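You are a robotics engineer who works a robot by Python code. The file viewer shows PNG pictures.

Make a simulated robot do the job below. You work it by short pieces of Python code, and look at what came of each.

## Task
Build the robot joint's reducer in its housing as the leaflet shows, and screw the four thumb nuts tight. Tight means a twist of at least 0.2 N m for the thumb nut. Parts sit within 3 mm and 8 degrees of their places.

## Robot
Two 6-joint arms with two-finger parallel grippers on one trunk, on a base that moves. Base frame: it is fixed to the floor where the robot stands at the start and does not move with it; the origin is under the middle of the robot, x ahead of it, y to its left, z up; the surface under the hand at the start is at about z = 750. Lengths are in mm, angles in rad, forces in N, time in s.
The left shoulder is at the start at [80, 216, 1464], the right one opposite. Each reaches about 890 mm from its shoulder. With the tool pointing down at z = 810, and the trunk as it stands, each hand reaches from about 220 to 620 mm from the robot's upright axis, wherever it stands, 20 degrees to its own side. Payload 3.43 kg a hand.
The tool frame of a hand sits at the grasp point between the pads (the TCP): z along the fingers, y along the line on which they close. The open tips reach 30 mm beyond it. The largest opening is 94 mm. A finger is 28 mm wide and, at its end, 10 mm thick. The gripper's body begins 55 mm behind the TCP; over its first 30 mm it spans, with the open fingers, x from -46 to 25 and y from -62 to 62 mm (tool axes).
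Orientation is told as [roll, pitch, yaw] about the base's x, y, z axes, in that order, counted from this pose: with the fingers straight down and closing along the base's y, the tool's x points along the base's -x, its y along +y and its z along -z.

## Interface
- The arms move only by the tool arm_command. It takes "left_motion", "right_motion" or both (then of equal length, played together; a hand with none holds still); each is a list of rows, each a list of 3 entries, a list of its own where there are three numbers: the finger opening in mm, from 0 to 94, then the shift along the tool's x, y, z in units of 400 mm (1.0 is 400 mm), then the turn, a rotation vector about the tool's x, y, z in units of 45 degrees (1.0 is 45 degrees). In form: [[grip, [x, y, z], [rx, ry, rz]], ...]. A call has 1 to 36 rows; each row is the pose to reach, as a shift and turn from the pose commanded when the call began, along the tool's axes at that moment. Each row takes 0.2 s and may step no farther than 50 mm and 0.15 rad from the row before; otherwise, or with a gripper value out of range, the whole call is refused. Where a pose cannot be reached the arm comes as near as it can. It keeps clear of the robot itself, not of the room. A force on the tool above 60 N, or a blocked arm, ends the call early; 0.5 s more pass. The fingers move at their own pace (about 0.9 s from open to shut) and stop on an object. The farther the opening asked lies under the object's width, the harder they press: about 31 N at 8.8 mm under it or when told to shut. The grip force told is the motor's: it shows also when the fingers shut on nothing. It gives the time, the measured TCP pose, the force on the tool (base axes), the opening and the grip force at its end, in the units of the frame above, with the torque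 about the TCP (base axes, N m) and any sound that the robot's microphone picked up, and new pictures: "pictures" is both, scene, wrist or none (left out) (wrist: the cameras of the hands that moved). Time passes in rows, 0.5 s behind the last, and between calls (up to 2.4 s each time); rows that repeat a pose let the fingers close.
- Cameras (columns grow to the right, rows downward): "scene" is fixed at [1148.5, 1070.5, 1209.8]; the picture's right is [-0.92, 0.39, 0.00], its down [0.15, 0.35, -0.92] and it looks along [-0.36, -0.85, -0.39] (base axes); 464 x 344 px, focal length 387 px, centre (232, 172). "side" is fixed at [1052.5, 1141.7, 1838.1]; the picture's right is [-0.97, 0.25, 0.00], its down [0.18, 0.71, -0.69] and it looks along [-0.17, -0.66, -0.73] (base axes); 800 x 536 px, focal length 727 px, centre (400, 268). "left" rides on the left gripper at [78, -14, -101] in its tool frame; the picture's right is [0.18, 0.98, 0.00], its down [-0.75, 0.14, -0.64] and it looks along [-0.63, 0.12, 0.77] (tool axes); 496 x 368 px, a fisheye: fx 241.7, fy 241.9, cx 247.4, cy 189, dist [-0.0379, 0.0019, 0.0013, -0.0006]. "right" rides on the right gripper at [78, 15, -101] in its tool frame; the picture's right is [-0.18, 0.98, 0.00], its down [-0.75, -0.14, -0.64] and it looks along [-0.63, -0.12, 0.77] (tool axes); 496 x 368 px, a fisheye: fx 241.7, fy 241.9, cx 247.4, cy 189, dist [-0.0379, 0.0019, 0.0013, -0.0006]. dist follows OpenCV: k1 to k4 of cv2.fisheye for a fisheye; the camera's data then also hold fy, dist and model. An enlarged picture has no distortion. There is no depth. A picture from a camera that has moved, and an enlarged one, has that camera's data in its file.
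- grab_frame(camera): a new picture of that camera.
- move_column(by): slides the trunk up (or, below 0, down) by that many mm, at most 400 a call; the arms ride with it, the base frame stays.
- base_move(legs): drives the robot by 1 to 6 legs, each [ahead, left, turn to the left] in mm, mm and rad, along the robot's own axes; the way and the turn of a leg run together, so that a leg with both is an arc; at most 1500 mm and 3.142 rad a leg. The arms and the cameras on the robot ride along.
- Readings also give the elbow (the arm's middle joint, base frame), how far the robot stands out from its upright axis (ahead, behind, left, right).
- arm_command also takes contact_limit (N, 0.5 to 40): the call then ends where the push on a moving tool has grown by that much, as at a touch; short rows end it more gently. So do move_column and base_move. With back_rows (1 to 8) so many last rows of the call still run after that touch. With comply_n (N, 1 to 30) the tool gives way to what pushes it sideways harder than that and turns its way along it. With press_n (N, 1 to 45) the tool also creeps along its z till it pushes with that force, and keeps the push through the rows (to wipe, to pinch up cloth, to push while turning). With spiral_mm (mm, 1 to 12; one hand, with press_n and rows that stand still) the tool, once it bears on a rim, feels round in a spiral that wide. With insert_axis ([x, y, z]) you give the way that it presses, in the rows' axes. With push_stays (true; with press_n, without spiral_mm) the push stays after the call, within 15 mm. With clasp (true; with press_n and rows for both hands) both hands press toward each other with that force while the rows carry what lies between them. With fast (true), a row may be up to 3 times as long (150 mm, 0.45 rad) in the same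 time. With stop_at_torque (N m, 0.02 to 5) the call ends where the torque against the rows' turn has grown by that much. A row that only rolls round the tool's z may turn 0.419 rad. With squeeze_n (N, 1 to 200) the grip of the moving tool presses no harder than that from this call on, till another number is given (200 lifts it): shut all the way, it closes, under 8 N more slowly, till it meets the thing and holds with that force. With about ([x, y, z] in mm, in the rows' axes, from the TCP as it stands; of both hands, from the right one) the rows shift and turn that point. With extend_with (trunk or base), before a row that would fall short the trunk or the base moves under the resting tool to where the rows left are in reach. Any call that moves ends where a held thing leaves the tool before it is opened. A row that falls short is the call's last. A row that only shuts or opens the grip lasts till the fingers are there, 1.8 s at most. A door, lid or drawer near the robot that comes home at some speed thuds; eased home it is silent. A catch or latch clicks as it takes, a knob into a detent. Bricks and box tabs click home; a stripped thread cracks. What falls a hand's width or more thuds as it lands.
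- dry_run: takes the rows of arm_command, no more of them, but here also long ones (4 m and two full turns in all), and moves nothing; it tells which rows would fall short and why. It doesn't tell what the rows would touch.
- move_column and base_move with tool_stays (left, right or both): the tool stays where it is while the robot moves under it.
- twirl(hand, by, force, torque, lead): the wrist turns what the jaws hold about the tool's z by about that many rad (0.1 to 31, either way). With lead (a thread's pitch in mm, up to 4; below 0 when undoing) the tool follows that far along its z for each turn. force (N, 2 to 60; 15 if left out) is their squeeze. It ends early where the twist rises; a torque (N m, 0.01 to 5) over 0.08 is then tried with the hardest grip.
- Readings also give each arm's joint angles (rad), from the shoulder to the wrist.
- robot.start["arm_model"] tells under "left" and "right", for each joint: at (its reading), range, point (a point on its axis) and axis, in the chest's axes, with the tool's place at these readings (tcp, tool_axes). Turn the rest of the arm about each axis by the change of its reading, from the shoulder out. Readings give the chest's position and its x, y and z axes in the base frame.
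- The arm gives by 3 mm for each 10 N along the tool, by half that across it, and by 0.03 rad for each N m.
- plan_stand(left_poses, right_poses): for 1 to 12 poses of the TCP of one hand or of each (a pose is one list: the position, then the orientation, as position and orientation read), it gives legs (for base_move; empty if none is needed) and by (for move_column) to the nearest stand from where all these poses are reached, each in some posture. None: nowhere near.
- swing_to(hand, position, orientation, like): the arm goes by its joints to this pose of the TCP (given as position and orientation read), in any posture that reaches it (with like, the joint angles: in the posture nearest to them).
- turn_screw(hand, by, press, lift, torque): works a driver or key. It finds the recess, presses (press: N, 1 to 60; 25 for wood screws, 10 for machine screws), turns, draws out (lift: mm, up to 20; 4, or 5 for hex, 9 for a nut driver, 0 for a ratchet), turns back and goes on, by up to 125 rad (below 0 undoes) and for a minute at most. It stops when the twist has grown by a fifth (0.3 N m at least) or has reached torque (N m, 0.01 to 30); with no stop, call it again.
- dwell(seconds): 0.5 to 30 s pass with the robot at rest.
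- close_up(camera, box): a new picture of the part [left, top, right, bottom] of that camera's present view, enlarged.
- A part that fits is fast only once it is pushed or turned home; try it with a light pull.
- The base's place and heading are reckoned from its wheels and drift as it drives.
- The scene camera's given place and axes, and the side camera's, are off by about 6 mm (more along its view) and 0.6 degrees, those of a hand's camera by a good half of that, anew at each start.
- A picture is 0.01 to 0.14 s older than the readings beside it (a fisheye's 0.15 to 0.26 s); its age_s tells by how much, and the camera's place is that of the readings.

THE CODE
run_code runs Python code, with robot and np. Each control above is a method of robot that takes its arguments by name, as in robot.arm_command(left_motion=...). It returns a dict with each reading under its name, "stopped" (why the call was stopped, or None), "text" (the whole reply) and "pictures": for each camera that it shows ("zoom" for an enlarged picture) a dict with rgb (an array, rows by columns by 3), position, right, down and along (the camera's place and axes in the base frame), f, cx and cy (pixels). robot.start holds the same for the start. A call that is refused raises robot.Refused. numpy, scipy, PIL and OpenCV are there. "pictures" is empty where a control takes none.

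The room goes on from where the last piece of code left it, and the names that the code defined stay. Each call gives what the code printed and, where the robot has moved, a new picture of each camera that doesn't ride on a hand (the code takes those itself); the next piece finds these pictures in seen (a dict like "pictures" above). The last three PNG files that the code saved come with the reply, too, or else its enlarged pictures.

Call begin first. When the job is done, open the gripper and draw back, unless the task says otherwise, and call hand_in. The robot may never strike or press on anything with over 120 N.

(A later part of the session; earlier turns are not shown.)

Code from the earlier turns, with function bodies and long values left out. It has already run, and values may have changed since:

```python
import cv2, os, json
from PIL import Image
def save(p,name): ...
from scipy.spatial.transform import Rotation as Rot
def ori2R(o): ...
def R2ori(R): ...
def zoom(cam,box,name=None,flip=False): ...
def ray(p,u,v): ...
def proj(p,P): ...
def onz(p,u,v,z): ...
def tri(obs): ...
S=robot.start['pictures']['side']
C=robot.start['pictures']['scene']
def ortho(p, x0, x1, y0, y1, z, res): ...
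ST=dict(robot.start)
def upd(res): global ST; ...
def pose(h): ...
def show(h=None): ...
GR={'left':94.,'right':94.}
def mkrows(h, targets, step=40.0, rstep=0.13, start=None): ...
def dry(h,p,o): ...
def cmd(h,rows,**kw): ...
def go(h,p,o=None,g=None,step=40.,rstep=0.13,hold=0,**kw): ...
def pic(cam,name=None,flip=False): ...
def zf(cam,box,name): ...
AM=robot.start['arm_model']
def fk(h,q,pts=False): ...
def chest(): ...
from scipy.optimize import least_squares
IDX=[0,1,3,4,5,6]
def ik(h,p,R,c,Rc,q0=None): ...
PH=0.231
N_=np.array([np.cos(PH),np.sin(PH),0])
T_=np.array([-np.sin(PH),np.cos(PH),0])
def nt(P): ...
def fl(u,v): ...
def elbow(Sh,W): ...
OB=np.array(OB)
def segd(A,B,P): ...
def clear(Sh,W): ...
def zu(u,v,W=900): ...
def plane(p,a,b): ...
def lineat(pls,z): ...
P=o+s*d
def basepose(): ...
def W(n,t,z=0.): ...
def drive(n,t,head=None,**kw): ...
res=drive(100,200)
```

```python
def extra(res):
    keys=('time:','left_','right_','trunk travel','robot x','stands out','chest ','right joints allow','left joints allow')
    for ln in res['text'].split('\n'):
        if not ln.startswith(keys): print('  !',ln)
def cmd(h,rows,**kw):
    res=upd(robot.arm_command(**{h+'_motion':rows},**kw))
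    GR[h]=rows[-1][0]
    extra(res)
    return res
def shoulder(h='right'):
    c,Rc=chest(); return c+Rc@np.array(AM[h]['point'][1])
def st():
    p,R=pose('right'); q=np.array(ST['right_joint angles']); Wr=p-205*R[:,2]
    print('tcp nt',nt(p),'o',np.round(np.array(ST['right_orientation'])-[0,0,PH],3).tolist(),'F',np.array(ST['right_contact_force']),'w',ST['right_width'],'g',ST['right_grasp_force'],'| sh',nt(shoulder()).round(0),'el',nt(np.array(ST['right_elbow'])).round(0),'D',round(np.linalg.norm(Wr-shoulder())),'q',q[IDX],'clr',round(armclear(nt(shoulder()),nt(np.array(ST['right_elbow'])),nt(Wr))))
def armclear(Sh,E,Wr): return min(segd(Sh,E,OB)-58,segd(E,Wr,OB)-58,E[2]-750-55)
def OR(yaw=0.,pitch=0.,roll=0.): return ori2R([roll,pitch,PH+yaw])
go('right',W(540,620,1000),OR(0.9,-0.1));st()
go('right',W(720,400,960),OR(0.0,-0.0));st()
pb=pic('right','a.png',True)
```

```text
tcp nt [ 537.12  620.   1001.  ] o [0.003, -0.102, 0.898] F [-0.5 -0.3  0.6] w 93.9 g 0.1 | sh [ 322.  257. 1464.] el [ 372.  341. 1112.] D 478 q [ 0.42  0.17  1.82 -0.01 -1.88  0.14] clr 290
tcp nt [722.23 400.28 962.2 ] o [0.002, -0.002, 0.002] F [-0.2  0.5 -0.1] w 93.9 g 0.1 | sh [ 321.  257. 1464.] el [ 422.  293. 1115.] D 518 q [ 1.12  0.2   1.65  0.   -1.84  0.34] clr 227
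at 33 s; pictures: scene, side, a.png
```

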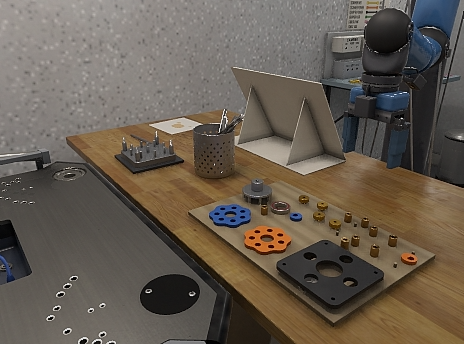

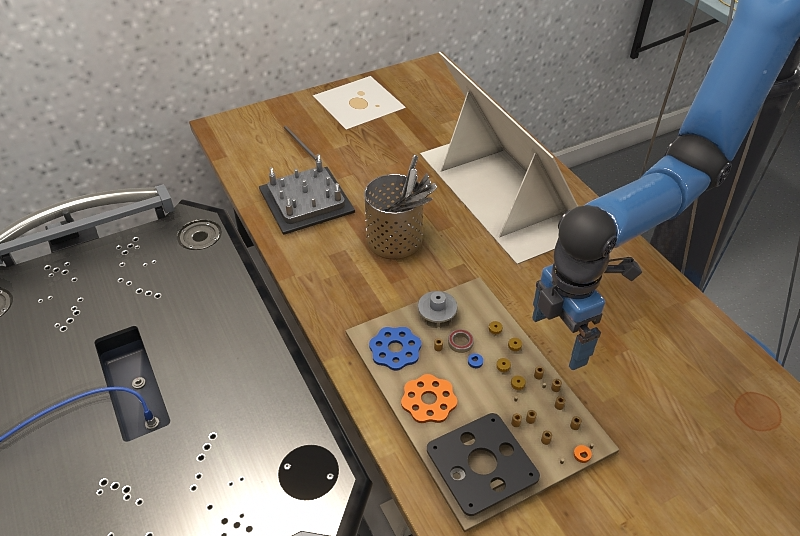

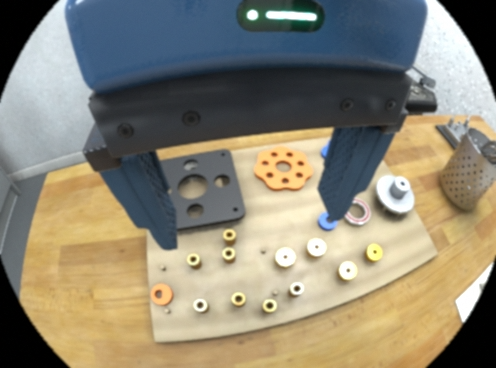

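```python
def armcheck(p,R,Sh):
    Wr=np.array(p)-205*R[:,2]; E,D=elbow(nt(Sh),nt(Wr))
    if E is None: return dict(D=D,clr=-999,el=0)
    f=nt(Wr)-E; el=np.degrees(np.arcsin(f[2]/np.linalg.norm(f)))
    return dict(D=D,clr=armclear(nt(Sh),E,nt(Wr)),el=el)
def pathcheck(p0,R0_,p1,R1,Sh0,Sh1):
    cs=[armcheck(p0+(p1-p0)*s,R1 if s>.5 else R0_,Sh0+(Sh1-Sh0)*s) for s in np.linspace(0,1,9)]
    return max(c['D'] for c in cs),min(c['clr'] for c in cs),max(c['el'] for c in cs)
def trunk(by,**kw):
    while abs(by)>0.5:
        b=float(np.clip(by,-400,400)); res=upd(robot.move_column(by=b,**kw)); extra(res); by-=b
def want_trunk(p,R,D=650):
    Sh=shoulder(); Wr=np.array(p)-205*R[:,2]; r=np.linalg.norm((Wr-Sh)[:2])
    return float(np.clip(Wr[2]+np.sqrt(max(D*D-r*r,100**2)),1150,1500))
def goto(p,R=None,D=650,zs=None,g=None,minclr=25):
    p=np.array(p,float); p0,Ra=pose('right'); R=Ra if R is None else R; Sh=shoulder()
    zs=want_trunk(p,R,D) if zs is None else zs
    dz=np.array([0,0,zs-Sh[2]])
    if abs(dz[2])<8: dz*=0
    if dz[2]<=0: seq=[(p0,Ra,p-dz,R,Sh,Sh),(p-dz,R,p,R,Sh,Sh+dz)]
    else: seq=[(p0,Ra,p0+dz,Ra,Sh,Sh+dz),(p0+dz,Ra,p,R,Sh+dz,Sh+dz)]
    for s in seq:
        Dm,cl,el=pathcheck(*s)
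        assert Dm<679 and cl>minclr and (el<17.5 or abs(R[2,2])<.995),(Dm,cl,el)
    if dz[2]<=0:
        go('right',p-dz,R,g=g); trunk(dz[2])
    else:
        trunk(dz[2]); go('right',p,R,g=g)
def campose(cam='right'):
    return robot.grab_frame(camera=cam)['pictures'][cam]
FE={k:v for k,v in pb.items() if k!='rgb'}
p_,R_=pose('right')
CAMP=R_.T@(np.array(pb['position'])-p_); CAMR=R_.T@np.array([pb['right'],pb['down'],pb['along']]).T
print(CAMP,CAMR.round(4))
def nomcam():
    p,R=pose('right'); d=dict(FE); M=R@CAMR
    d.update(position=p+R@CAMP,right=M[:,0],down=M[:,1],along=M[:,2]); return d
def zoomat(P,half,name=None,cam='right'):
    c=nomcam() if cam=='right' else {'side':S,'scene':C}[cam]
    u,v=proj(c,P); hp=half*c['f']/np.linalg.norm(np.array(P)-c['position'])
    Wd,Hh={'right':(496,368),'side':(800,536),'scene':(464,344)}[cam]
    z=zoom(cam,[max(0,round(u-hp)),max(0,round(v-hp)),min(Wd,round(u+hp)),min(Hh,round(v+hp))])
    z=dict(z); z['tp'],z['tR']=pose('right'); z['q']=list(ST['right_joint angles'])
    if name: saveim(z,name,flip=(cam=='right'))
    return z
def saveim(z,name,flip=True,size=900,marks=None):
    im=np.asarray(z['rgb']).astype('uint8'); k=size/im.shape[1]
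    im=cv2.resize(im,None,fx=k,fy=k,interpolation=cv2.INTER_CUBIC)
    for uv,col in (marks or []):
        for u,v in np.atleast_2d(uv): cv2.circle(im,(int(round(((u+.5)*k-.5)*16)),int(round(((v+.5)*k-.5)*16))),16,col,-1,cv2.LINE_AA,4)
    Image.fromarray(im[::-1,::-1] if flip else im).save(name)
OD=onz(pb,*fl(283,166),764); print(nt(OD))
drive(120,200)
goto(OD+[0,0,110]-N_*10,OR(0)); st()
z=zoomat(OD,65,'a.png'); print({k:v for k,v in z.items() if k!='rgb'})
p=pic('right','b.png',True)
```

```text
[  77.21   13.12 -100.73] [[-0.18 -0.75 -0.63]
 [ 0.98 -0.14 -0.12]
 [ 0.   -0.64  0.77]]
[907.6  303.79 764.  ]
base [114.95 199.17] 1.693
tcp nt [896.43 303.21 875.9 ] o [0.001, -0.004, 0.004] F [-1.8 -0.1  0. ] w 93.9 g 0.1 | sh [ 341.  254. 1418.] el [ 584.  274. 1146.] D 650 q [ 1.37  0.63  0.85 -0.   -1.48  0.08] clr 199
{'position': array([723.7, 495.7, 976.4]), 'right': array([-0.05,  1.  ,  0.  ]), 'down': array([0.76, 0.04, 0.64]), 'along': array([ 0.64,  0.03, -0.76]), 'f': 730.4, 'cx': 231.7, 'cy': 510.9, 'age_s': 0.206, 'tp': array([803.2, 500.4, 875.9]), 'tR': array([[-0.97, -0.23,  0.  ],
       [-0.23,  0.97,  0.  ],
       [-0.  ,  0.  , -1.  ]]), 'q': [1.372, 0.63, 0.0, 0.855, -0.002, -1.48, 0.082]}
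at 37 s; pictures: scene, side, a.png, b.png
```

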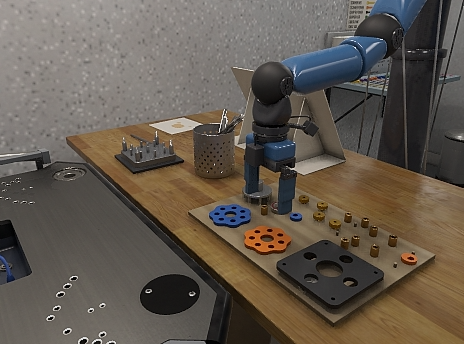

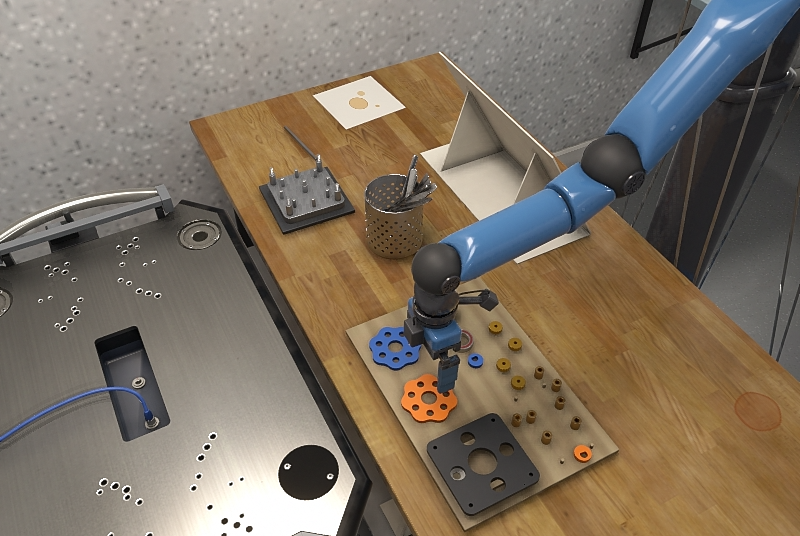

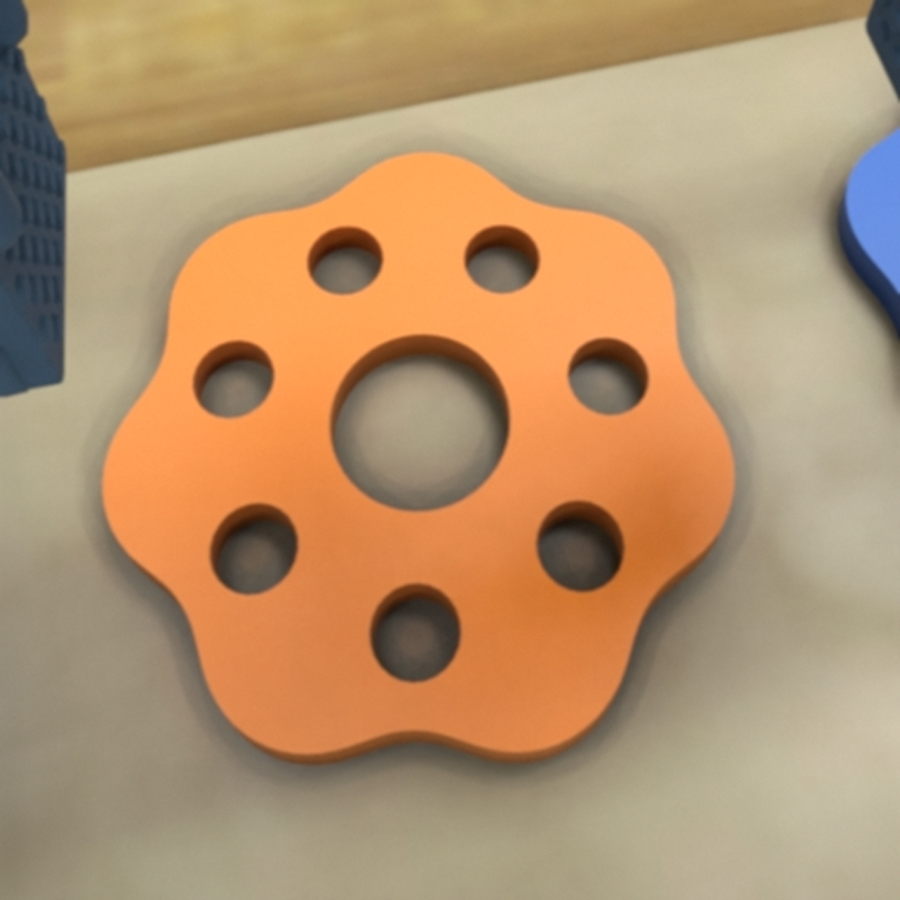

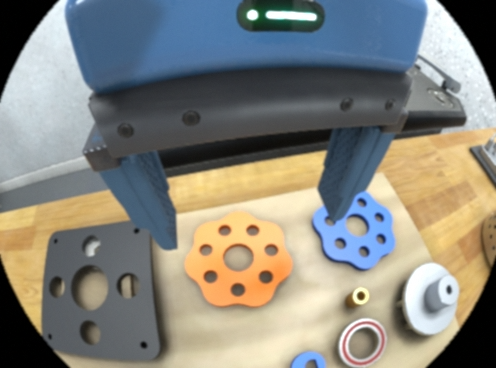

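```python
from scipy.ndimage import map_coordinates, gaussian_filter1d, gaussian_filter
def samp(img,uv):
    return map_coordinates(img,[uv[...,1],uv[...,0]],order=1,mode='nearest')
def feat(z,kind):
    a=np.asarray(z['rgb']).astype(float)
    if callable(kind): return kind(a)
    return {'R':a[...,0],'B':a[...,2],'G':a[...,1],'gray':a.mean(-1),'R-B':a[...,0]-a[...,2],'B-R':a[...,2]-a[...,0]}[kind]
def fitcirc(z,c0,r0,kind='gray',pol=0,win=1.5,angs=None,fixr=False,iters=3,img=None):
    """circle on the horizontal plane through c0; pol=+1: brighter outside"""
    img=feat(z,kind) if img is None else img
    c=np.array(c0,float); r=float(r0)
    angs=np.linspace(0,2*np.pi,90,endpoint=False) if angs is None else np.asarray(angs)
    for it in range(iters):
        w=max(win*(0.6**it),0.5); s=np.arange(-w-.3,w+.3,0.04)
        U=np.stack([np.cos(angs),np.sin(angs),0*angs],-1)
        P=c+U[:,None,:]*(r+s)[None,:,None]
        uv=proj(z,P); pr=samp(img,uv)
        ok=(uv.min((1,2))>1)&(uv[...,0].max(1)<img.shape[1]-2)&(uv[...,1].max(1)<img.shape[0]-2)
        g=gaussian_filter1d(pr,3,axis=1,order=1); g=np.abs(g) if pol==0 else g*pol
        g[:,:7]=-1e9; g[:,-7:]=-1e9
        k=g.argmax(1); st_=g.max(1); ok&=(k>7)&(k<len(s)-8)&(st_>0.15*np.percentile(st_,80))
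        E=(c+U*(r+s[k])[:,None])[ok]
        if len(E)<8: return None
        f=lambda x:np.linalg.norm(E[:,:2]-x[:2],axis=1)-(r0 if fixr else x[2])
        so=least_squares(f,[c[0],c[1],r],loss='cauchy',f_scale=0.12)
        c[:2]=so.x[:2]; r=r0 if fixr else so.x[2]
    return dict(c=c,r=r,err=float(np.median(np.abs(so.fun))),n=len(E),E=E,inl=float((np.abs(so.fun)<0.25).sum()/len(angs)))
def circpts(c,r,n=60):
    a=np.linspace(0,2*np.pi,n,endpoint=False); return np.array(c)+r*np.stack([np.cos(a),np.sin(a),0*a],-1)
def orthoP(z,P,half,res):
    return ortho(z,P[0]-half,P[0]+half,P[1]-half,P[1]+half,P[2],res)
def disc_holes(z,P,kind='R-B',half=60):
    res=0.25; im=orthoP(z,P,half,res).astype(float); f=im[...,0]-im[...,2] if kind=='R-B' else im[...,2]-im[...,0]
    m=(f>0.55*np.percentile(f,85)).astype('uint8')
    n,lab,stt,cen=cv2.connectedComponentsWithStats(1-m)
    out=[]
    for i in range(1,n):
        a=stt[i,4]*res*res
        if 35<a<700 and stt[i,0]>0 and stt[i,1]>0 and stt[i,0]+stt[i,2]<m.shape[1] and stt[i,1]+stt[i,3]<m.shape[0]:
            c0=np.array([P[0]+half-cen[i,1]*res,P[1]+half-cen[i,0]*res,P[2]])
            ft=fitcirc(z,c0,np.sqrt(a/np.pi)+0.6,'R' if kind=='R-B' else 'B',+1,win=2.5,iters=4)
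            if ft: out.append(ft)
    return out
hs=disc_holes(z,OD)
for h in hs: print(nt(h['c']),round(h['r'],2),round(h['err'],3),h['inl'])
CAL=[z]
views=[((0,0,70),0.0,0,0),((0,0,80),1.0,0,0),((0,0,80),2.0,0,0),((0,0,110),-1.0,0,0),((0,0,75),-2.0,0,0),((-30,0,90),0,-0.3,0),((0,0,150),0.5,0,0)]
for d,yw,pi,ro in views:
    go('right',OD+W(*d)-N_*10,OR(yw,pi,ro)) if False else goto(OD+W(*d)-N_*10,OR(yw,pi,ro))
    zz=zoomat(OD,62); CAL.append(zz); st()
    print('  rel',zz['tR'].T@(zz['position']-zz['tp']),Rot.from_matrix(CAMR.T@zz['tR'].T@np.array([zz['right'],zz['down'],zz['along']]).T).as_rotvec()*1000)
```

```text
[927.94 292.5  764.  ] 6.62 0.04 1.0
[932.73 319.85 764.  ] 6.61 0.035 1.0
[903.58 279.2  764.  ] 6.66 0.001 1.0
[901.94 311.18 764.  ] 14.64 0.002 1.0
[914.33 340.68 764.  ] 6.64 0.038 1.0
[878.   289.97 764.  ] 6.66 0.004 1.0
[886.63 339.3  764.  ] 6.66 0.002 1.0
[870.45 316.73 764.  ] 6.67 0.003 1.0
tcp nt [897.35 303.2  834.3 ] o [0.001, -0.003, -0.004] F [0.2 0.6 0. ] w 93.9 g 0.0 | sh [ 340.  255. 1373.] el [ 586.  278. 1104.] D 651 q [ 1.37  0.64  0.85 -0.   -1.49  0.09] clr 184
  rel [  77.83   16.4  -100.62] [ 2.26 -1.07 -0.16]
tcp nt [897.92 304.3  845.  ] o [0.002, 0.007, 1.002] F [-0.1 -0.3  0.2] w 93.9 g 0.1 | sh [ 340.  255. 1373.] el [ 586.  276. 1105.] D 648 q [ 1.37  0.64  0.88 -0.   -1.52 -0.91] clr 183
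  rel [  78.58   14.61 -100.82] [0.33 1.77 2.03]
tcp nt [897.21 303.03 843.  ] o [0.002, -0.002, 2.004] F [ 0.6 -0.3  0.1] w 93.9 g 0.0 | sh [ 340.  255. 1373.] el [ 586.  280. 1103.] D 647 q [ 1.37  0.64  0.88  0.   -1.52 -1.92] clr 186
  rel [  78.48   14.55 -100.73] [2.76 0.6  2.61]
tcp nt [898.07 304.06 874.  ] o [0.009, 0.001, -1.003] F [0.  0.3 1. ] w 93.9 g 0.0 | sh [ 341.  256. 1405.] el [ 582.  275. 1133.] D 645 q [ 1.37  0.63  0.89  0.01 -1.51  1.09] clr 192
  rel [  77.15   14.12 -102.5 ] [0.23 0.66 1.04]
tcp nt [897.07 304.61 839.3 ] o [-0.001, -0.003, -2.001] F [ 0.9  0.9 -0.1] w 93.9 g 0.0 | sh [ 340.  255. 1379.] el [ 587.  279. 1111.] D 652 q [ 1.37  0.64  0.83 -0.   -1.48  2.09] clr 188
  rel [  75.37   15.43 -101.84] [0.33 0.45 4.06]
tcp nt [865.66 306.45 854.6 ] o [-0.002, -0.303, 0.001] F [0.3 0.1 0.5] w 93.9 g 0.0 | sh [ 340.  255. 1497.] el [ 512.  273. 1176.] D 647 q [ 1.35  0.4   0.89 -0.04 -0.98  0.12] clr 205
  rel [  77.73   12.08 -100.49] [3.02 2.62 0.39]
tcp nt [899.75 300.28 913.2 ] o [0.006, 0.001, 0.505] F [-0.2 -0.5 -0.5] w 93.9 g 0.2 | sh [ 340.  255. 1451.] el [ 587.  276. 1184.] D 653 q [ 1.38  0.65  0.83  0.   -1.48 -0.42] clr 221
  rel [  78.08   15.51 -100.73] [ 1.3  -2.24  1.4 ]
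at 60 s; pictures: scene, side, 087_zoom.png, 090_zoom.png, 093_zoom.png
```

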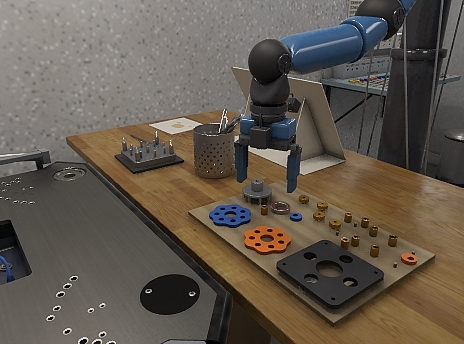

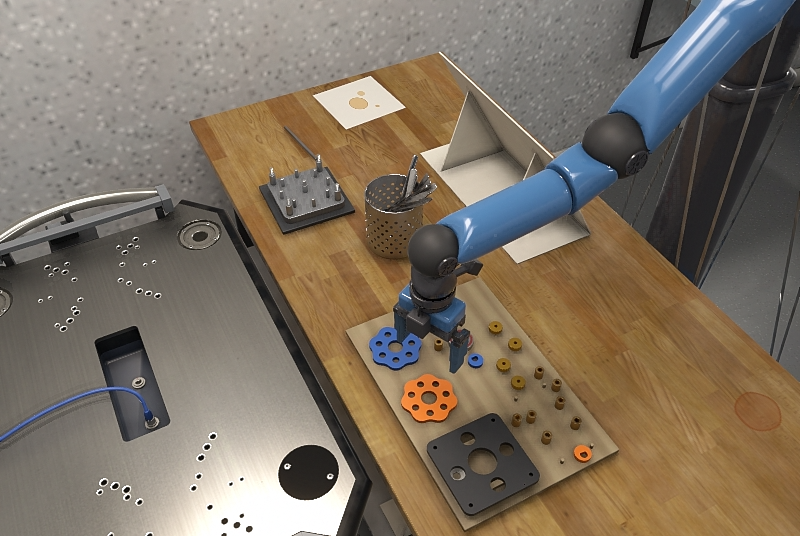

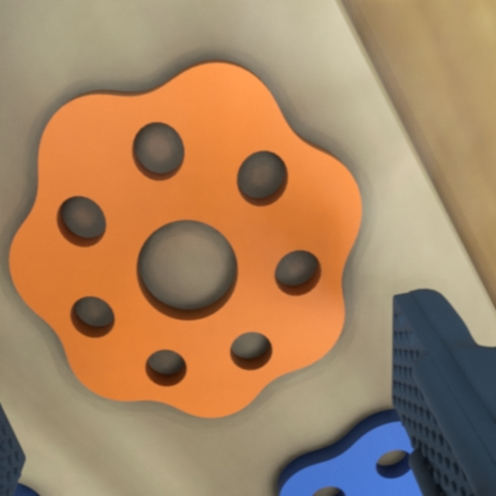

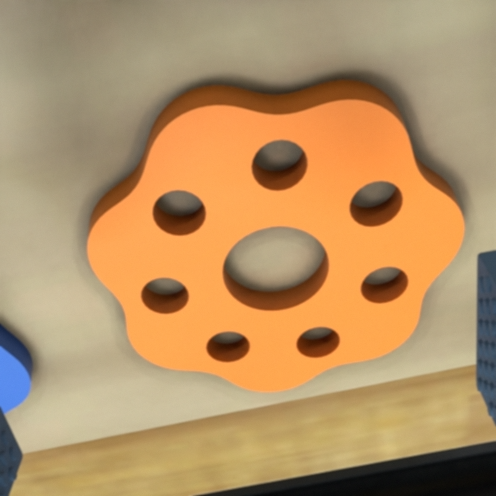

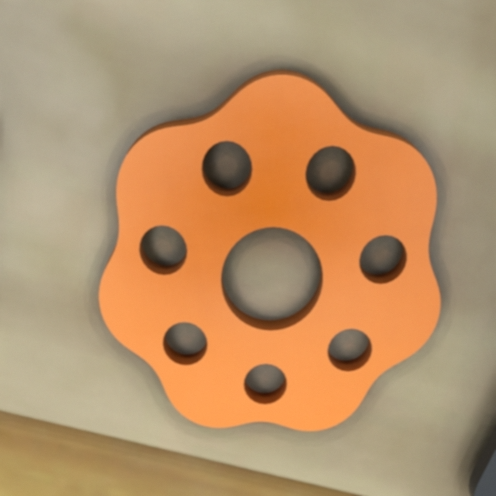

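```python
OBS=[]
for zz in CAL:
    hs=disc_holes(zz,OD); big=[h for h in hs if h['r']>10]; sm=[h for h in hs if h['r']<10 and h['inl']>0.8]
    c=big[0]['c']; ob=[(-1,proj(zz,c))]
    for h in sm:
        d=nt(h['c'])-nt(c); a=np.arctan2(d[1],d[0]); k=int(round((a-0.274)/(2*np.pi/7)))%7
        ob.append((k,proj(zz,h['c'])))
    OBS.append(ob); print(nt(c),round(big[0]['r'],2),len(sm),np.mean([np.linalg.norm(h['c']-c) for h in sm]).round(2))
def camR(z): return np.array([z['right'],z['down'],z['along']]).T
def withpose(z,pos,M):
    d=dict(z); d.update(position=pos,right=M[:,0],down=M[:,1],along=M[:,2]); return d
NOMP=np.array([78,15,-101.])
def model_pts(x,ks):
    return np.array([x[:3]+(0 if k<0 else x[4]*np.array([np.cos(x[3]+k*2*np.pi/7),np.sin(x[3]+k*2*np.pi/7),0])) for k in ks])
def ba(mode,free=False):
    def f(x):
        out=[]
        for i,(zz,ob) in enumerate(zip(CAL,OBS)):
            if mode=='cam': M=camR(zz); pos=np.array(zz['position'])
            else: M=zz['tR']@CAMR; pos=zz['tp']+zz['tR']@NOMP
            pos=pos+M@x[5:8]; M=M@Rot.from_rotvec(x[8:11]/1000).as_matrix()
            P=model_pts(x,[k for k,_ in ob]); uv=proj(withpose(zz,pos,M),P)
            out.append(((uv-np.array([u for _,u in ob]))*200/zz['f']).ravel())
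        return np.concatenate(out+[x[5:8]/3*0.3,x[8:11]/6*0.3])
    s=least_squares(f,np.r_[OD,0.274+PH,32,np.zeros(6)])
    print(mode,'rms',np.sqrt(np.mean(s.fun**2)).round(3),nt(s.x[:3]),s.x[3:]); 
    k=0
    for ob in OBS:
        e=s.fun[k:k+2*len(ob)].reshape(-1,2); k+=2*len(ob); print('   ',e.mean(0),e.std(0))
    return s.x
xa=ba('cam'); xb=ba('tcp')
```

```text
[901.94 311.18 764.  ] 14.64 7 32.0
[903.75 313.18 764.  ] 14.87 7 32.51
[905.31 313.58 764.  ] 14.91 7 32.6
[905.14 315.34 764.  ] 14.77 7 32.33
[901.82 312.47 764.  ] 14.88 7 32.53
[899.81 313.91 764.  ] 14.96 7 32.71
[904.92 311.86 764.  ] 14.75 7 32.33
[903.09 311.32 764.  ] 14.64 7 32.01
cam rms 0.752 [902.88 313.91 768.83] [  0.5   32.01   0.25  -1.79  -2.16 -16.44   5.48  11.98]
    [0.64 0.68] [0.21 0.18]
    [-1.18  0.34] [0.16 0.27]
    [ 0.15 -0.23] [0.22 0.21]
    [0.56 0.49] [1.26 1.03]
    [-0.66 -0.65] [0.81 0.9 ]
    [ 0.54 -0.71] [0.13 0.27]
    [-0.01 -0.01] [0.25 0.16]
    [-0.06  0.14] [0.2  0.16]
tcp rms 0.81 [903.46 314.95 770.88] [  0.49  31.87   3.91   0.75  -2.41 -10.89 -14.27  23.36]
    [0.39 0.32] [0.21 0.17]
    [ 0.81 -0.71] [0.05 0.17]
    [ 0.08 -0.14] [0.19 0.24]
    [-1.01  0.06] [1.13 1.11]
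    [-0.65 -0.42] [0.86 0.88]
    [0.82 0.54] [0.1  0.22]
    [-1.28  0.21] [0.06 0.23]
    [0.78 0.13] [0.14 0.11]
at 60 s; pictures: none, as the robot has not moved
```

```python
for i in (3,4):
    hs=disc_holes(CAL[i],OD); print([(round(h['r'],2),round(h['inl'],2),np.round(np.degrees(np.arctan2(*(nt(h['c'])-nt(OD))[1::-1])))) for h in hs], [k for k,_ in OBS[i]])
saveim(CAL[3],'a.png',marks=[(np.array([u for _,u in OBS[3]]),(0,255,0))])
go('right',pose('right')[0],OR(0),g=14,hold=5); st()
p,R=pose('right')
zt=zoomat(p+R@[0,0,18],32,'b.png'); pic('right','c.png',True);
```

```text
[(np.float64(6.72), 1.0, np.float64(-13.0)), (np.float64(6.71), 1.0, np.float64(38.0)), (np.float64(6.72), 1.0, np.float64(-87.0)), (np.float64(14.77), 1.0, np.float64(102.0)), (np.float64(6.69), 1.0, np.float64(79.0)), (np.float64(6.71), 1.0, np.float64(-156.0)), (np.float64(6.67), 1.0, np.float64(117.0)), (np.float64(6.69), 1.0, np.float64(156.0))] [-1, 6, 0, 5, 1, 4, 2, 3]
[(np.float64(6.74), 1.0, np.float64(-29.0)), (np.float64(6.77), 1.0, np.float64(32.0)), (np.float64(14.88), 1.0, np.float64(124.0)), (np.float64(6.74), 1.0, np.float64(-102.0)), (np.float64(6.79), 1.0, np.float64(78.0)), (np.float64(6.75), 1.0, np.float64(-159.0)), (np.float64(6.78), 1.0, np.float64(118.0)), (np.float64(6.77), 1.0, np.float64(158.0))] [-1, 6, 0, 5, 1, 4, 2, 3]
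tcp nt [899.73 299.77 912.8 ] o [0.0, -0.002, -0.006] F [-0.1  0.3 -0.2] w 13.9 g 0.1 | sh [ 340.  255. 1450.] el [ 587.  275. 1185.] D 652 q [ 1.38  0.65  0.84  0.   -1.48  0.09] clr 222
at 62 s; pictures: scene, side, a.png, b.png, c.png
```

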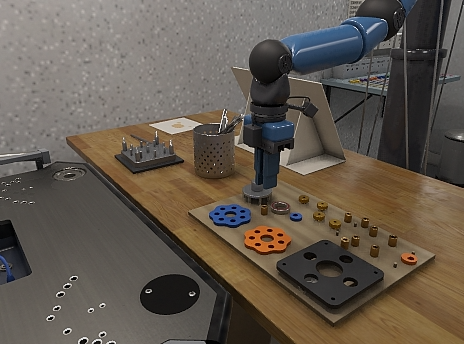

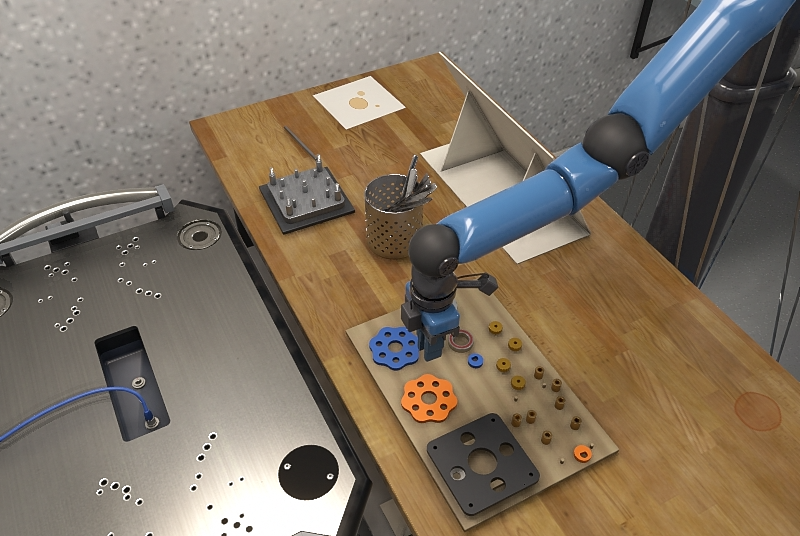

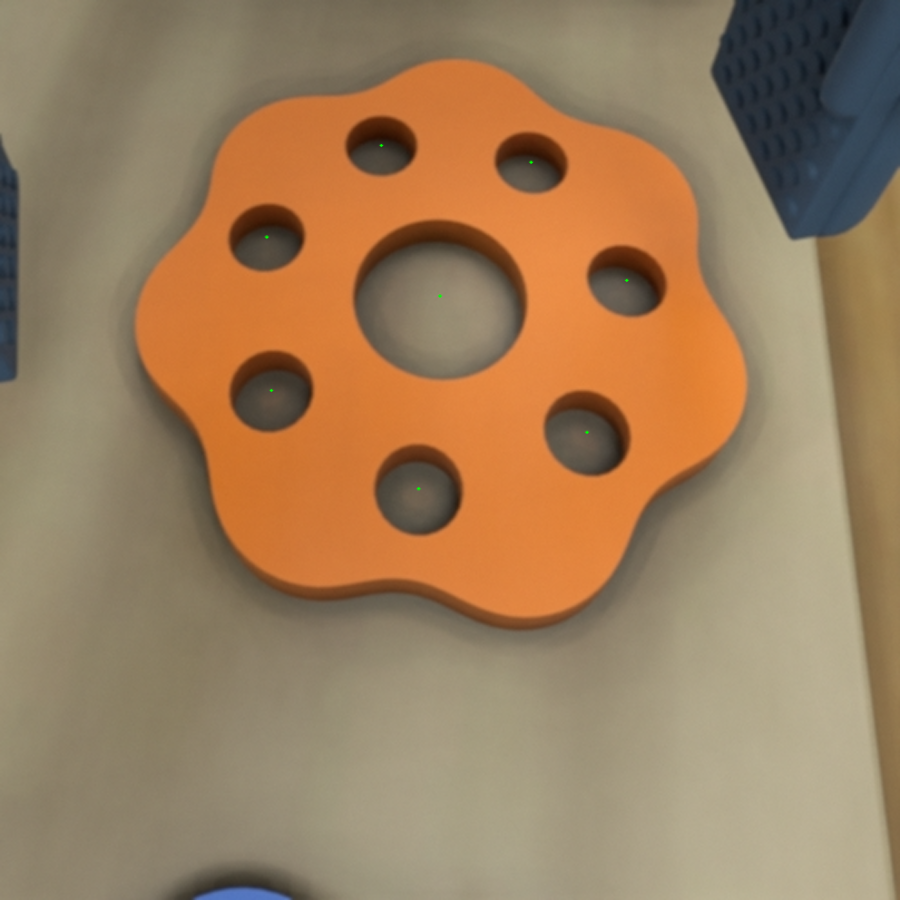

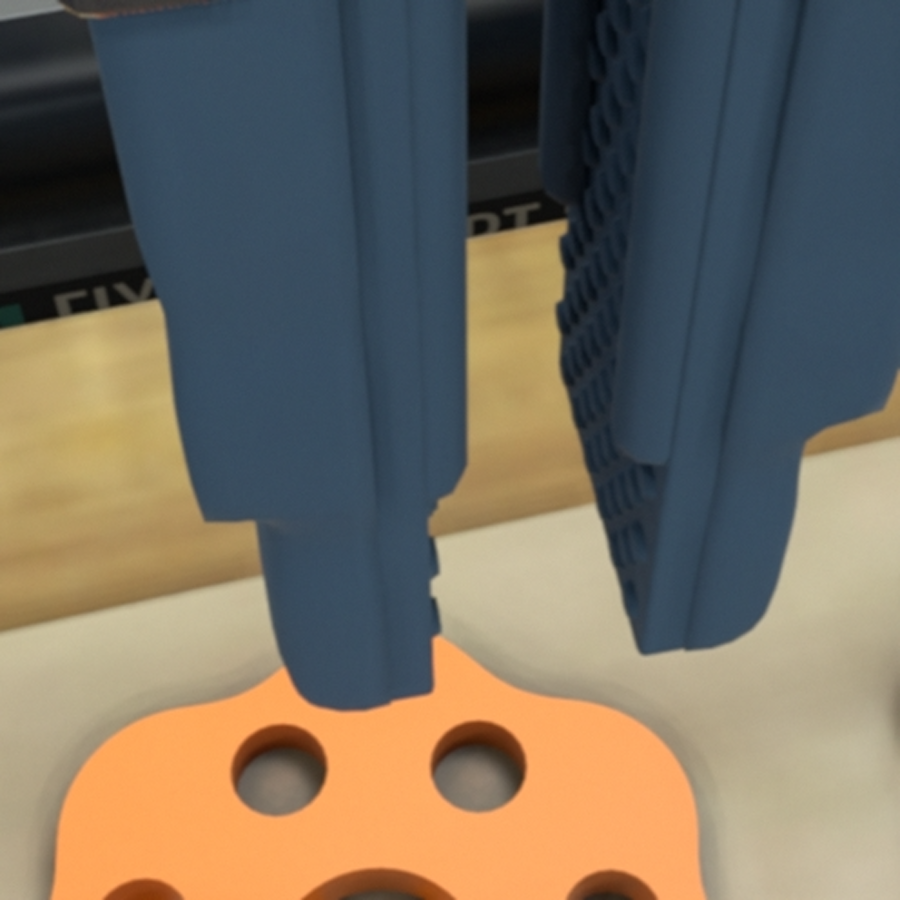

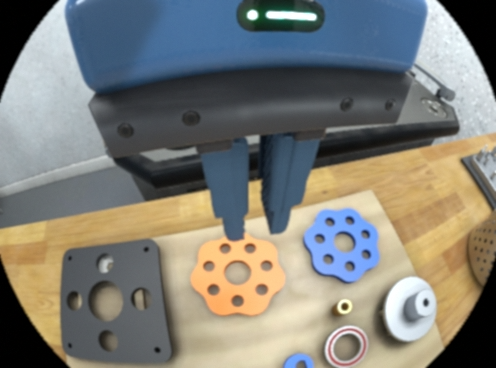

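```python
MOVED=[True]
def upd(res):
    global ST
    if 'left_position' in res: ST=res; MOVED[0]=True
    return res
def settle():
    if MOVED[0]:
        upd(robot.dwell(seconds=0.6)); MOVED[0]=False
_zoomat=zoomat
def zoomat(P,half,name=None,cam='right'):
    settle(); z=_zoomat(P,half,name,cam); z['chest']=chest(); return z
CAL=[]
go('right',pose('right')[0],g=94,hold=4)
views=[((0,0,140),0.0,0,0),((0,0,70),0.0,0,0),((0,0,70),1.0,0,0),((0,0,75),2.0,0,0),((0,0,75),2.8,0,0),((0,0,110),0.5,0,0),((0,0,75),-1.0,0,0),((0,0,75),-2.0,0,0),((0,0,75),-2.7,0,0),((0,0,100),-0.5,0,0),((-30,0,90),0,-0.3,0),((0,-20,90),0,0,0.3),((0,20,90),0,0,-0.3),((20,0,90),0,0.2,0)]
for d,yw,pi,ro in views:
    try: goto(OD+W(*d)-N_*10,OR(yw,pi,ro),D=640)
    except AssertionError as e: print('skip',e); continue
    zz=zoomat(OD,62); CAL.append(zz)
OBS=[];C2=[]
for zz in CAL:
    hs=disc_holes(zz,OD); big=[h for h in hs if h['r']>10]; sm=[h for h in hs if h['r']<10 and h['inl']>0.8]
    if not big or len(sm)<4: continue
    c=big[0]['c']; ob=[(-1,proj(zz,c))]
    for h in sm:
        d=nt(h['c'])-nt(c); a=np.arctan2(d[1],d[0]); k=int(round((a-0.274)/(2*np.pi/7)))%7
        ob.append((k,proj(zz,h['c'])))
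    OBS.append(ob); C2.append(zz)
CAL=C2
xa=ba('cam'); xb=ba('tcp')
saveim(CAL[-1],'a.png')
```

```text
cam rms 0.69 [903.67 314.06 771.06] [  0.46  32.31   4.11   2.89  -5.22  -6.08 -19.38  46.1 ]
    [ 0.22 -0.34] [0.21 0.22]
    [-0.11 -0.18] [0.05 0.1 ]
    [-0.12 -0.35] [0.06 0.08]
    [0.17 1.11] [0.13 0.25]
    [ 0.97 -0.94] [0.11 0.07]
    [-0.57  0.25] [0.05 0.09]
    [-0.34 -0.47] [0.05 0.07]
    [-1.53  0.42] [0.11 0.18]
    [ 0.87 -0.74] [0.23 0.19]
    [ 0.26 -0.64] [0.16 0.17]
    [-0.5  0.3] [0.14 0.21]
    [ 0.02 -0.59] [0.1  0.08]
    [-0.08  1.37] [0.1  0.27]
    [0.71 0.84] [0.06 0.06]
tcp rms 0.734 [903.55 315.18 771.61] [  0.47  32.09   3.36   3.46  -4.15  -1.65 -12.98  39.28]
    [0.21 0.36] [0.09 0.06]
    [-0.91 -0.52] [0.04 0.09]
    [ 0.37 -0.23] [0.11 0.12]
    [-0.28 -0.11] [0.04 0.13]
    [ 0.37 -0.77] [0.03 0.11]
    [-0.59  0.15] [0.13 0.12]
    [1.11 0.6 ] [0.19 0.17]
    [-0.56  1.32] [0.09 0.07]
    [-0.91 -0.4 ] [0.03 0.03]
    [-0.9  -0.56] [0.09 0.14]
    [-0.53  0.26] [0.14 0.15]
    [ 0.3  -0.33] [0.1  0.06]
    [-0.02 -0.16] [0.12 0.09]
    [2.33 0.38] [0.15 0.02]
at 111 s; pictures: scene, side, a.png
```

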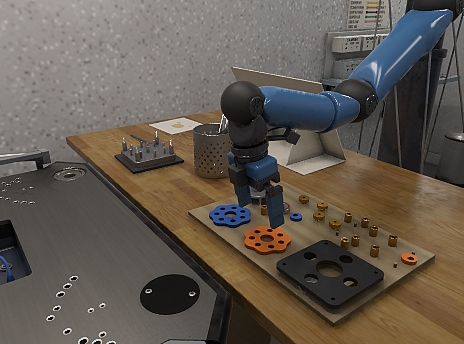

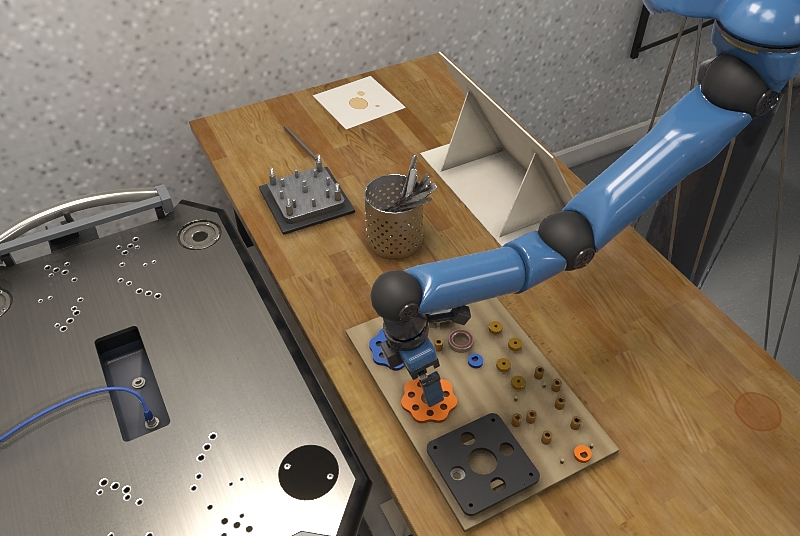

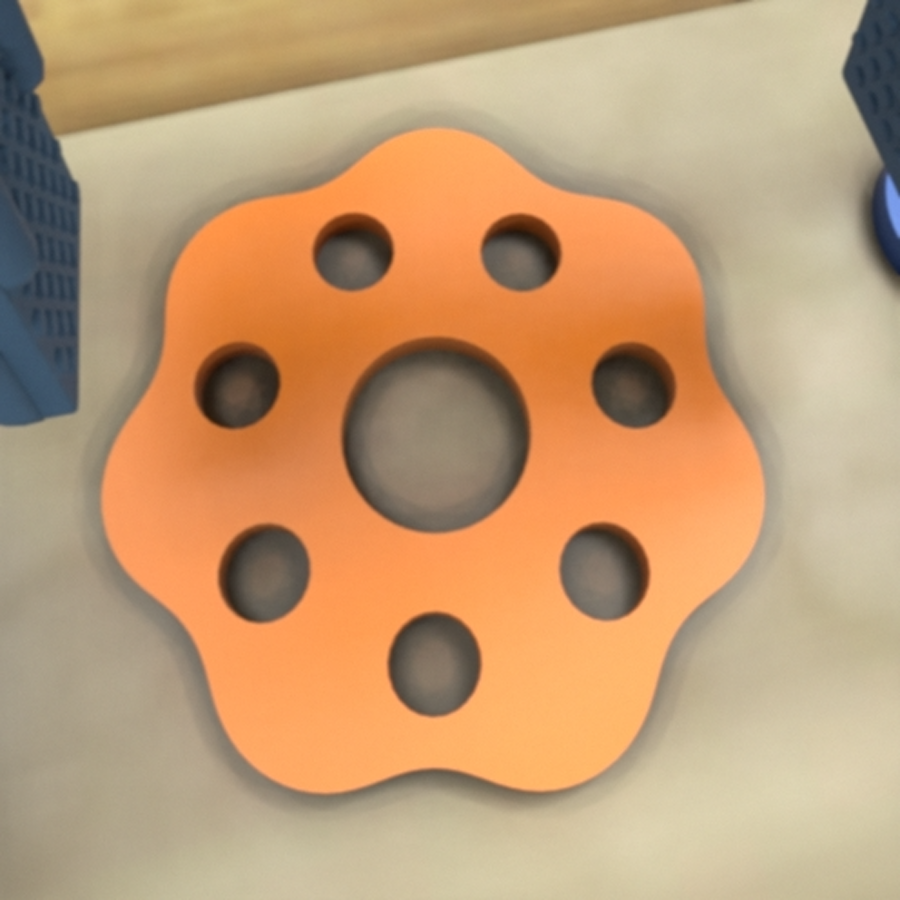

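```python
# nominal mount rotation from the stated axes
def orth(M):
    U,_,Vt=np.linalg.svd(M); return U@Vt
rel=[Rot.from_matrix(zz['tR'].T@orth(camR(zz))) for zz in CAL]
NOMR=Rot.concatenate(rel).mean().as_matrix(); NOMP=np.mean([zz['tR'].T@(zz['position']-zz['tp']) for zz in CAL],0)
print(NOMP,NOMR.round(4).tolist())
print('pos scatter',np.std([zz['tR']@(zz['tR'].T@(zz['position']-zz['tp'])-NOMP) for zz in CAL],0),'rot scatter',np.std([(Rot.from_matrix(NOMR).inv()*r_).as_rotvec()*1000 for r_ in rel],0))
NOMP=np.array([78,15,-101.])
def toolmean(zz):
    M=orth(camR(zz)); R1=M@NOMR.T; R=Rot.from_matrix([R1,zz['tR']]).mean().as_matrix()
    return 0.5*(zz['tp']+np.array(zz['position'])-R1@NOMP),R
def ba2():
    n=len(CAL); TM=[toolmean(zz) for zz in CAL]
    def f(x):
        out=[]
        for i,(zz,ob) in enumerate(zip(CAL,OBS)):
            e=x[11+6*i:17+6*i]; p,R=TM[i]; p=p+e[:3]; R=Rot.from_rotvec(e[3:]/1000).as_matrix()@R
            pos=p+R@(NOMP+x[5:8]); M=R@Rot.from_rotvec(x[8:11]/1000).as_matrix()@NOMR
            uv=proj(withpose(zz,pos,M),model_pts(x,[k for k,_ in ob]))
            out.append(((uv-np.array([u for _,u in ob]))*200/zz['f']/0.03).ravel())
        E=x[11:].reshape(-1,6)
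        return np.concatenate(out+[x[5:8]/3,x[8:11]/7,(E[:,:3]/0.6).ravel(),(E[:,3:]/1.5).ravel()])
    s=least_squares(f,np.r_[OD,0.274+PH,32,np.zeros(6+6*n)])
    cov=np.linalg.inv(s.jac.T@s.jac)
    print(nt(s.x[:3]),s.x[3:11],'sd',np.sqrt(np.diag(cov))[:11]); print('pix rms',np.sqrt(np.mean(s.fun[:-6-6*n]**2)),'pose err',s.x[11:].reshape(-1,6).std(0))
    return s.x,TM
xc,TM=ba2()
# which reading is nearer to the fitted pose?
E=xc[11:].reshape(-1,6); e1=[];e2=[];e3=[]
for i,zz in enumerate(CAL):
    p=TM[i][0]+E[i,:3]; R1=orth(camR(zz))@NOMR.T
    e1.append(zz['tp']-p); e2.append(np.array(zz['position'])-R1@NOMP-p); c,Rc=zz['chest']; e3.append(c+Rc@fk('right',zz['q'])[0]-p)
print(np.std(e1,0),np.std(e2,0),np.std(e3,0),np.mean(e3,0))
```

```text
[  78.01   14.52 -100.86] [[-0.1843, -0.7534, -0.6313], [0.9829, -0.1415, -0.1181], [-0.0004, -0.6422, 0.7665]]
pos scatter [0.93 0.9  0.89] rot scatter [1.35 1.28 1.38]
[903.03 314.3  770.92] [ 0.5  31.2  -2.86  2.18  0.03 -3.18 -1.    5.09] sd [0.19 0.2  1.04 0.   0.23 0.6  0.34 1.6  0.57 0.57 3.2 ]
pix rms 0.29122282330088023 pose err [0.52 0.61 0.39 0.32 0.43 0.74]
[0.56 0.85 0.53] [0.77 0.58 0.63] [0.71 0.48 0.61] [0.11 0.62 0.47]
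at 111 s; pictures: none, as the robot has not moved
```

```python
MP=NOMP+xc[5:8]; MR=Rot.from_rotvec(xc[8:11]/1000).as_matrix()@NOMR
FKB=np.array([0.11,0.62,0.47])
def cal(zz):
    p,R=toolmean(zz); c,Rc=zz['chest']; p3=c+Rc@fk('right',zz['q'])[0]-FKB*0.5
    p=(2*p+p3)/3
    d=withpose(zz,p+R@MP,R@MR); d['tp']=p; d['tR']=R; d['cal']=True; return d
CAMP=MP; CAMR=MR
def look(P,half,name=None):
    return cal(zoomat(P,half,name))
def outline(z,c,kind,pol,r0=50,win=8):
    img=feat(z,kind); a=np.radians(np.arange(0,360,1.)); s=np.arange(r0-win,r0+win,0.04)
    U=np.stack([np.cos(a),np.sin(a),0*a],-1); pr=samp(img,proj(z,c+U[:,None]*s[None,:,None]))
    g=gaussian_filter1d(pr,4,axis=1,order=1)*pol; return a,s[g.argmax(1)]
zz=cal(CAL[1]); OD=xc[:3].copy()
hs=disc_holes(zz,OD); c=[h for h in hs if h['r']>10][0]['c']
print([round(h['r'],2) for h in hs],[round(np.linalg.norm(h['c']-c),2) for h in hs])
a,rr=outline(zz,c,'R',-1,47,7); print(rr.min(),rr.max())
import matplotlib; matplotlib.use('Agg'); import matplotlib.pyplot as plt
P=np.stack([rr*np.cos(a),rr*np.sin(a)],-1)
ws=[]
for th in np.radians(np.arange(0,52,2.)):
    u=np.array([np.cos(th),np.sin(th)]); v=np.array([-u[1],u[0]]); m=np.abs(P@v)<14
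    ws.append(round((P[m]@u).max()-(P[m]@u).min(),1))
print(ws)
```

```text
[np.float64(6.42), np.float64(6.42), np.float64(6.47), np.float64(14.25), np.float64(6.47), np.float64(6.48), np.float64(6.48), np.float64(6.49)] [np.float64(31.19), np.float64(31.18), np.float64(31.16), np.float64(0.0), np.float64(31.16), np.float64(31.14), np.float64(31.15), np.float64(31.13)]
43.63999999999992 53.55999999999971
Traceback (most recent call last):
  File "code34", line 19, in <module>
    import matplotlib; matplotlib.use('Agg'); import matplotlib.pyplot as plt
    ^^^^^^^^^^^^^^^^^
ModuleNotFoundError: No module named 'matplotlib'
at 111 s; pictures: none, as the robot has not moved
```

```python
zz=cal(CAL[0]); hs=disc_holes(zz,OD); c=[h for h in hs if h['r']>10][0]['c']
a,rr=outline(zz,c,'R',-1,47,6); print(rr[::4].round(1))
A=np.stack([np.ones_like(a)]+[f(7*k*a) for k in (1,2,3) for f in (np.cos,np.sin)],-1)
so=least_squares(lambda x:A@x-rr,np.r_[47,np.zeros(6)],loss='cauchy',f_scale=.1); print(so.x); rs=A@so.x; print(rs.min(),rs.max())
P=np.stack([rs*np.cos(a),rs*np.sin(a)],-1)
ws=[]
for th in np.radians(np.arange(0,52,2.)):
    u=np.array([np.cos(th),np.sin(th)]); v=np.array([-u[1],u[0]]); m=np.abs(P@v)<14
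    ws.append(round(float((P[m]@u).max()-(P[m]@u).min()),1))
print(ws)
saveim(zz,'a.png',marks=[(proj(zz,c+np.c_[P,0*a]),(0,255,0))])
```

```text
[49.8 50.  49.6 48.7 47.4 45.7 44.5 44.  44.2 45.3 46.8 48.3 49.4 49.9 49.9 49.4 48.5 47.1 45.5 44.3 43.8 44.3 45.4 47.  48.5 49.3 49.8 49.7 49.2 48.2 46.8
 45.2 44.1 43.8 44.3 45.5 47.2 48.5 49.4 49.7 49.6 49.  48.  46.5 44.9 44.  43.8 44.4 45.7 47.3 48.6 49.4 49.8 49.6 49.  47.8 46.3 44.8 43.9 43.8 44.6 46.
 47.5 48.8 49.5 49.8 49.6 48.9 47.7 46.2 44.7 43.9 44.  44.8 46.3 47.8 49.1 49.7 49.9 49.6 48.8 47.6 46.  44.7 44.  44.1 45.1 46.7 48.2 49.3]
[47.07  2.84  1.06 -0.19 -0.17 -0.02 -0.04]
43.83071342650051 49.803123400957034
[97.0, 96.6, 96.6, 97.1, 97.4, 97.7, 97.9, 98.0, 98.0, 98.0, 97.8, 97.6, 97.4, 97.0, 96.5, 96.7, 97.1, 97.5, 97.7, 97.9, 98.0, 98.0, 98.0, 97.8, 97.6, 97.3]
at 111 s; pictures: a.png
```

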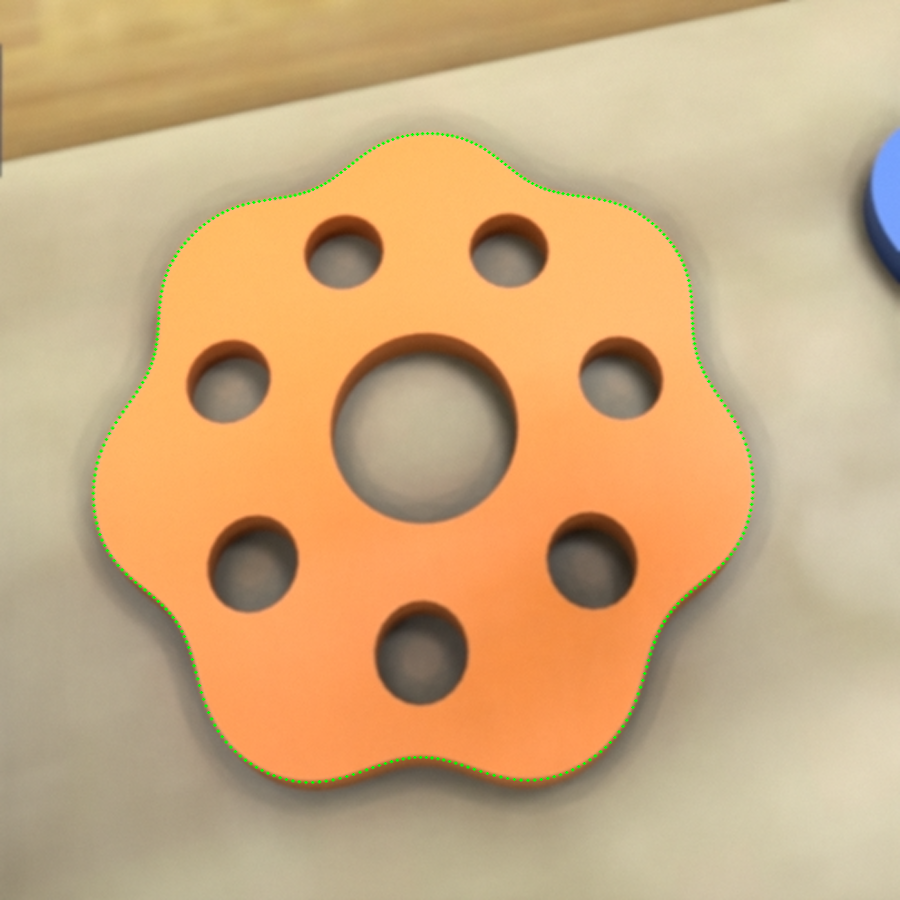

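```python
DISC_A,DISC_R=a.copy(),rs.copy()
goto(W(830,190,885),OR(0),D=640); st()
zA=look(W(815,130,790),50,'a.png'); zB=look(W(790,200,768),50,'b.png'); pA=pic('right','c.png',True)
```

```text
tcp nt [830.95 189.9  886.8 ] o [-0.001, -0.001, 0.001] F [ 0.3 -0.3  0.1] w 93.8 g 0.0 | sh [ 339.  255. 1494.] el [ 526.  231. 1180.] D 638 q [ 1.59  0.44  0.96 -0.   -1.4  -0.13] clr 166
at 118 s; pictures: scene, side, a.png, b.png, c.png
```

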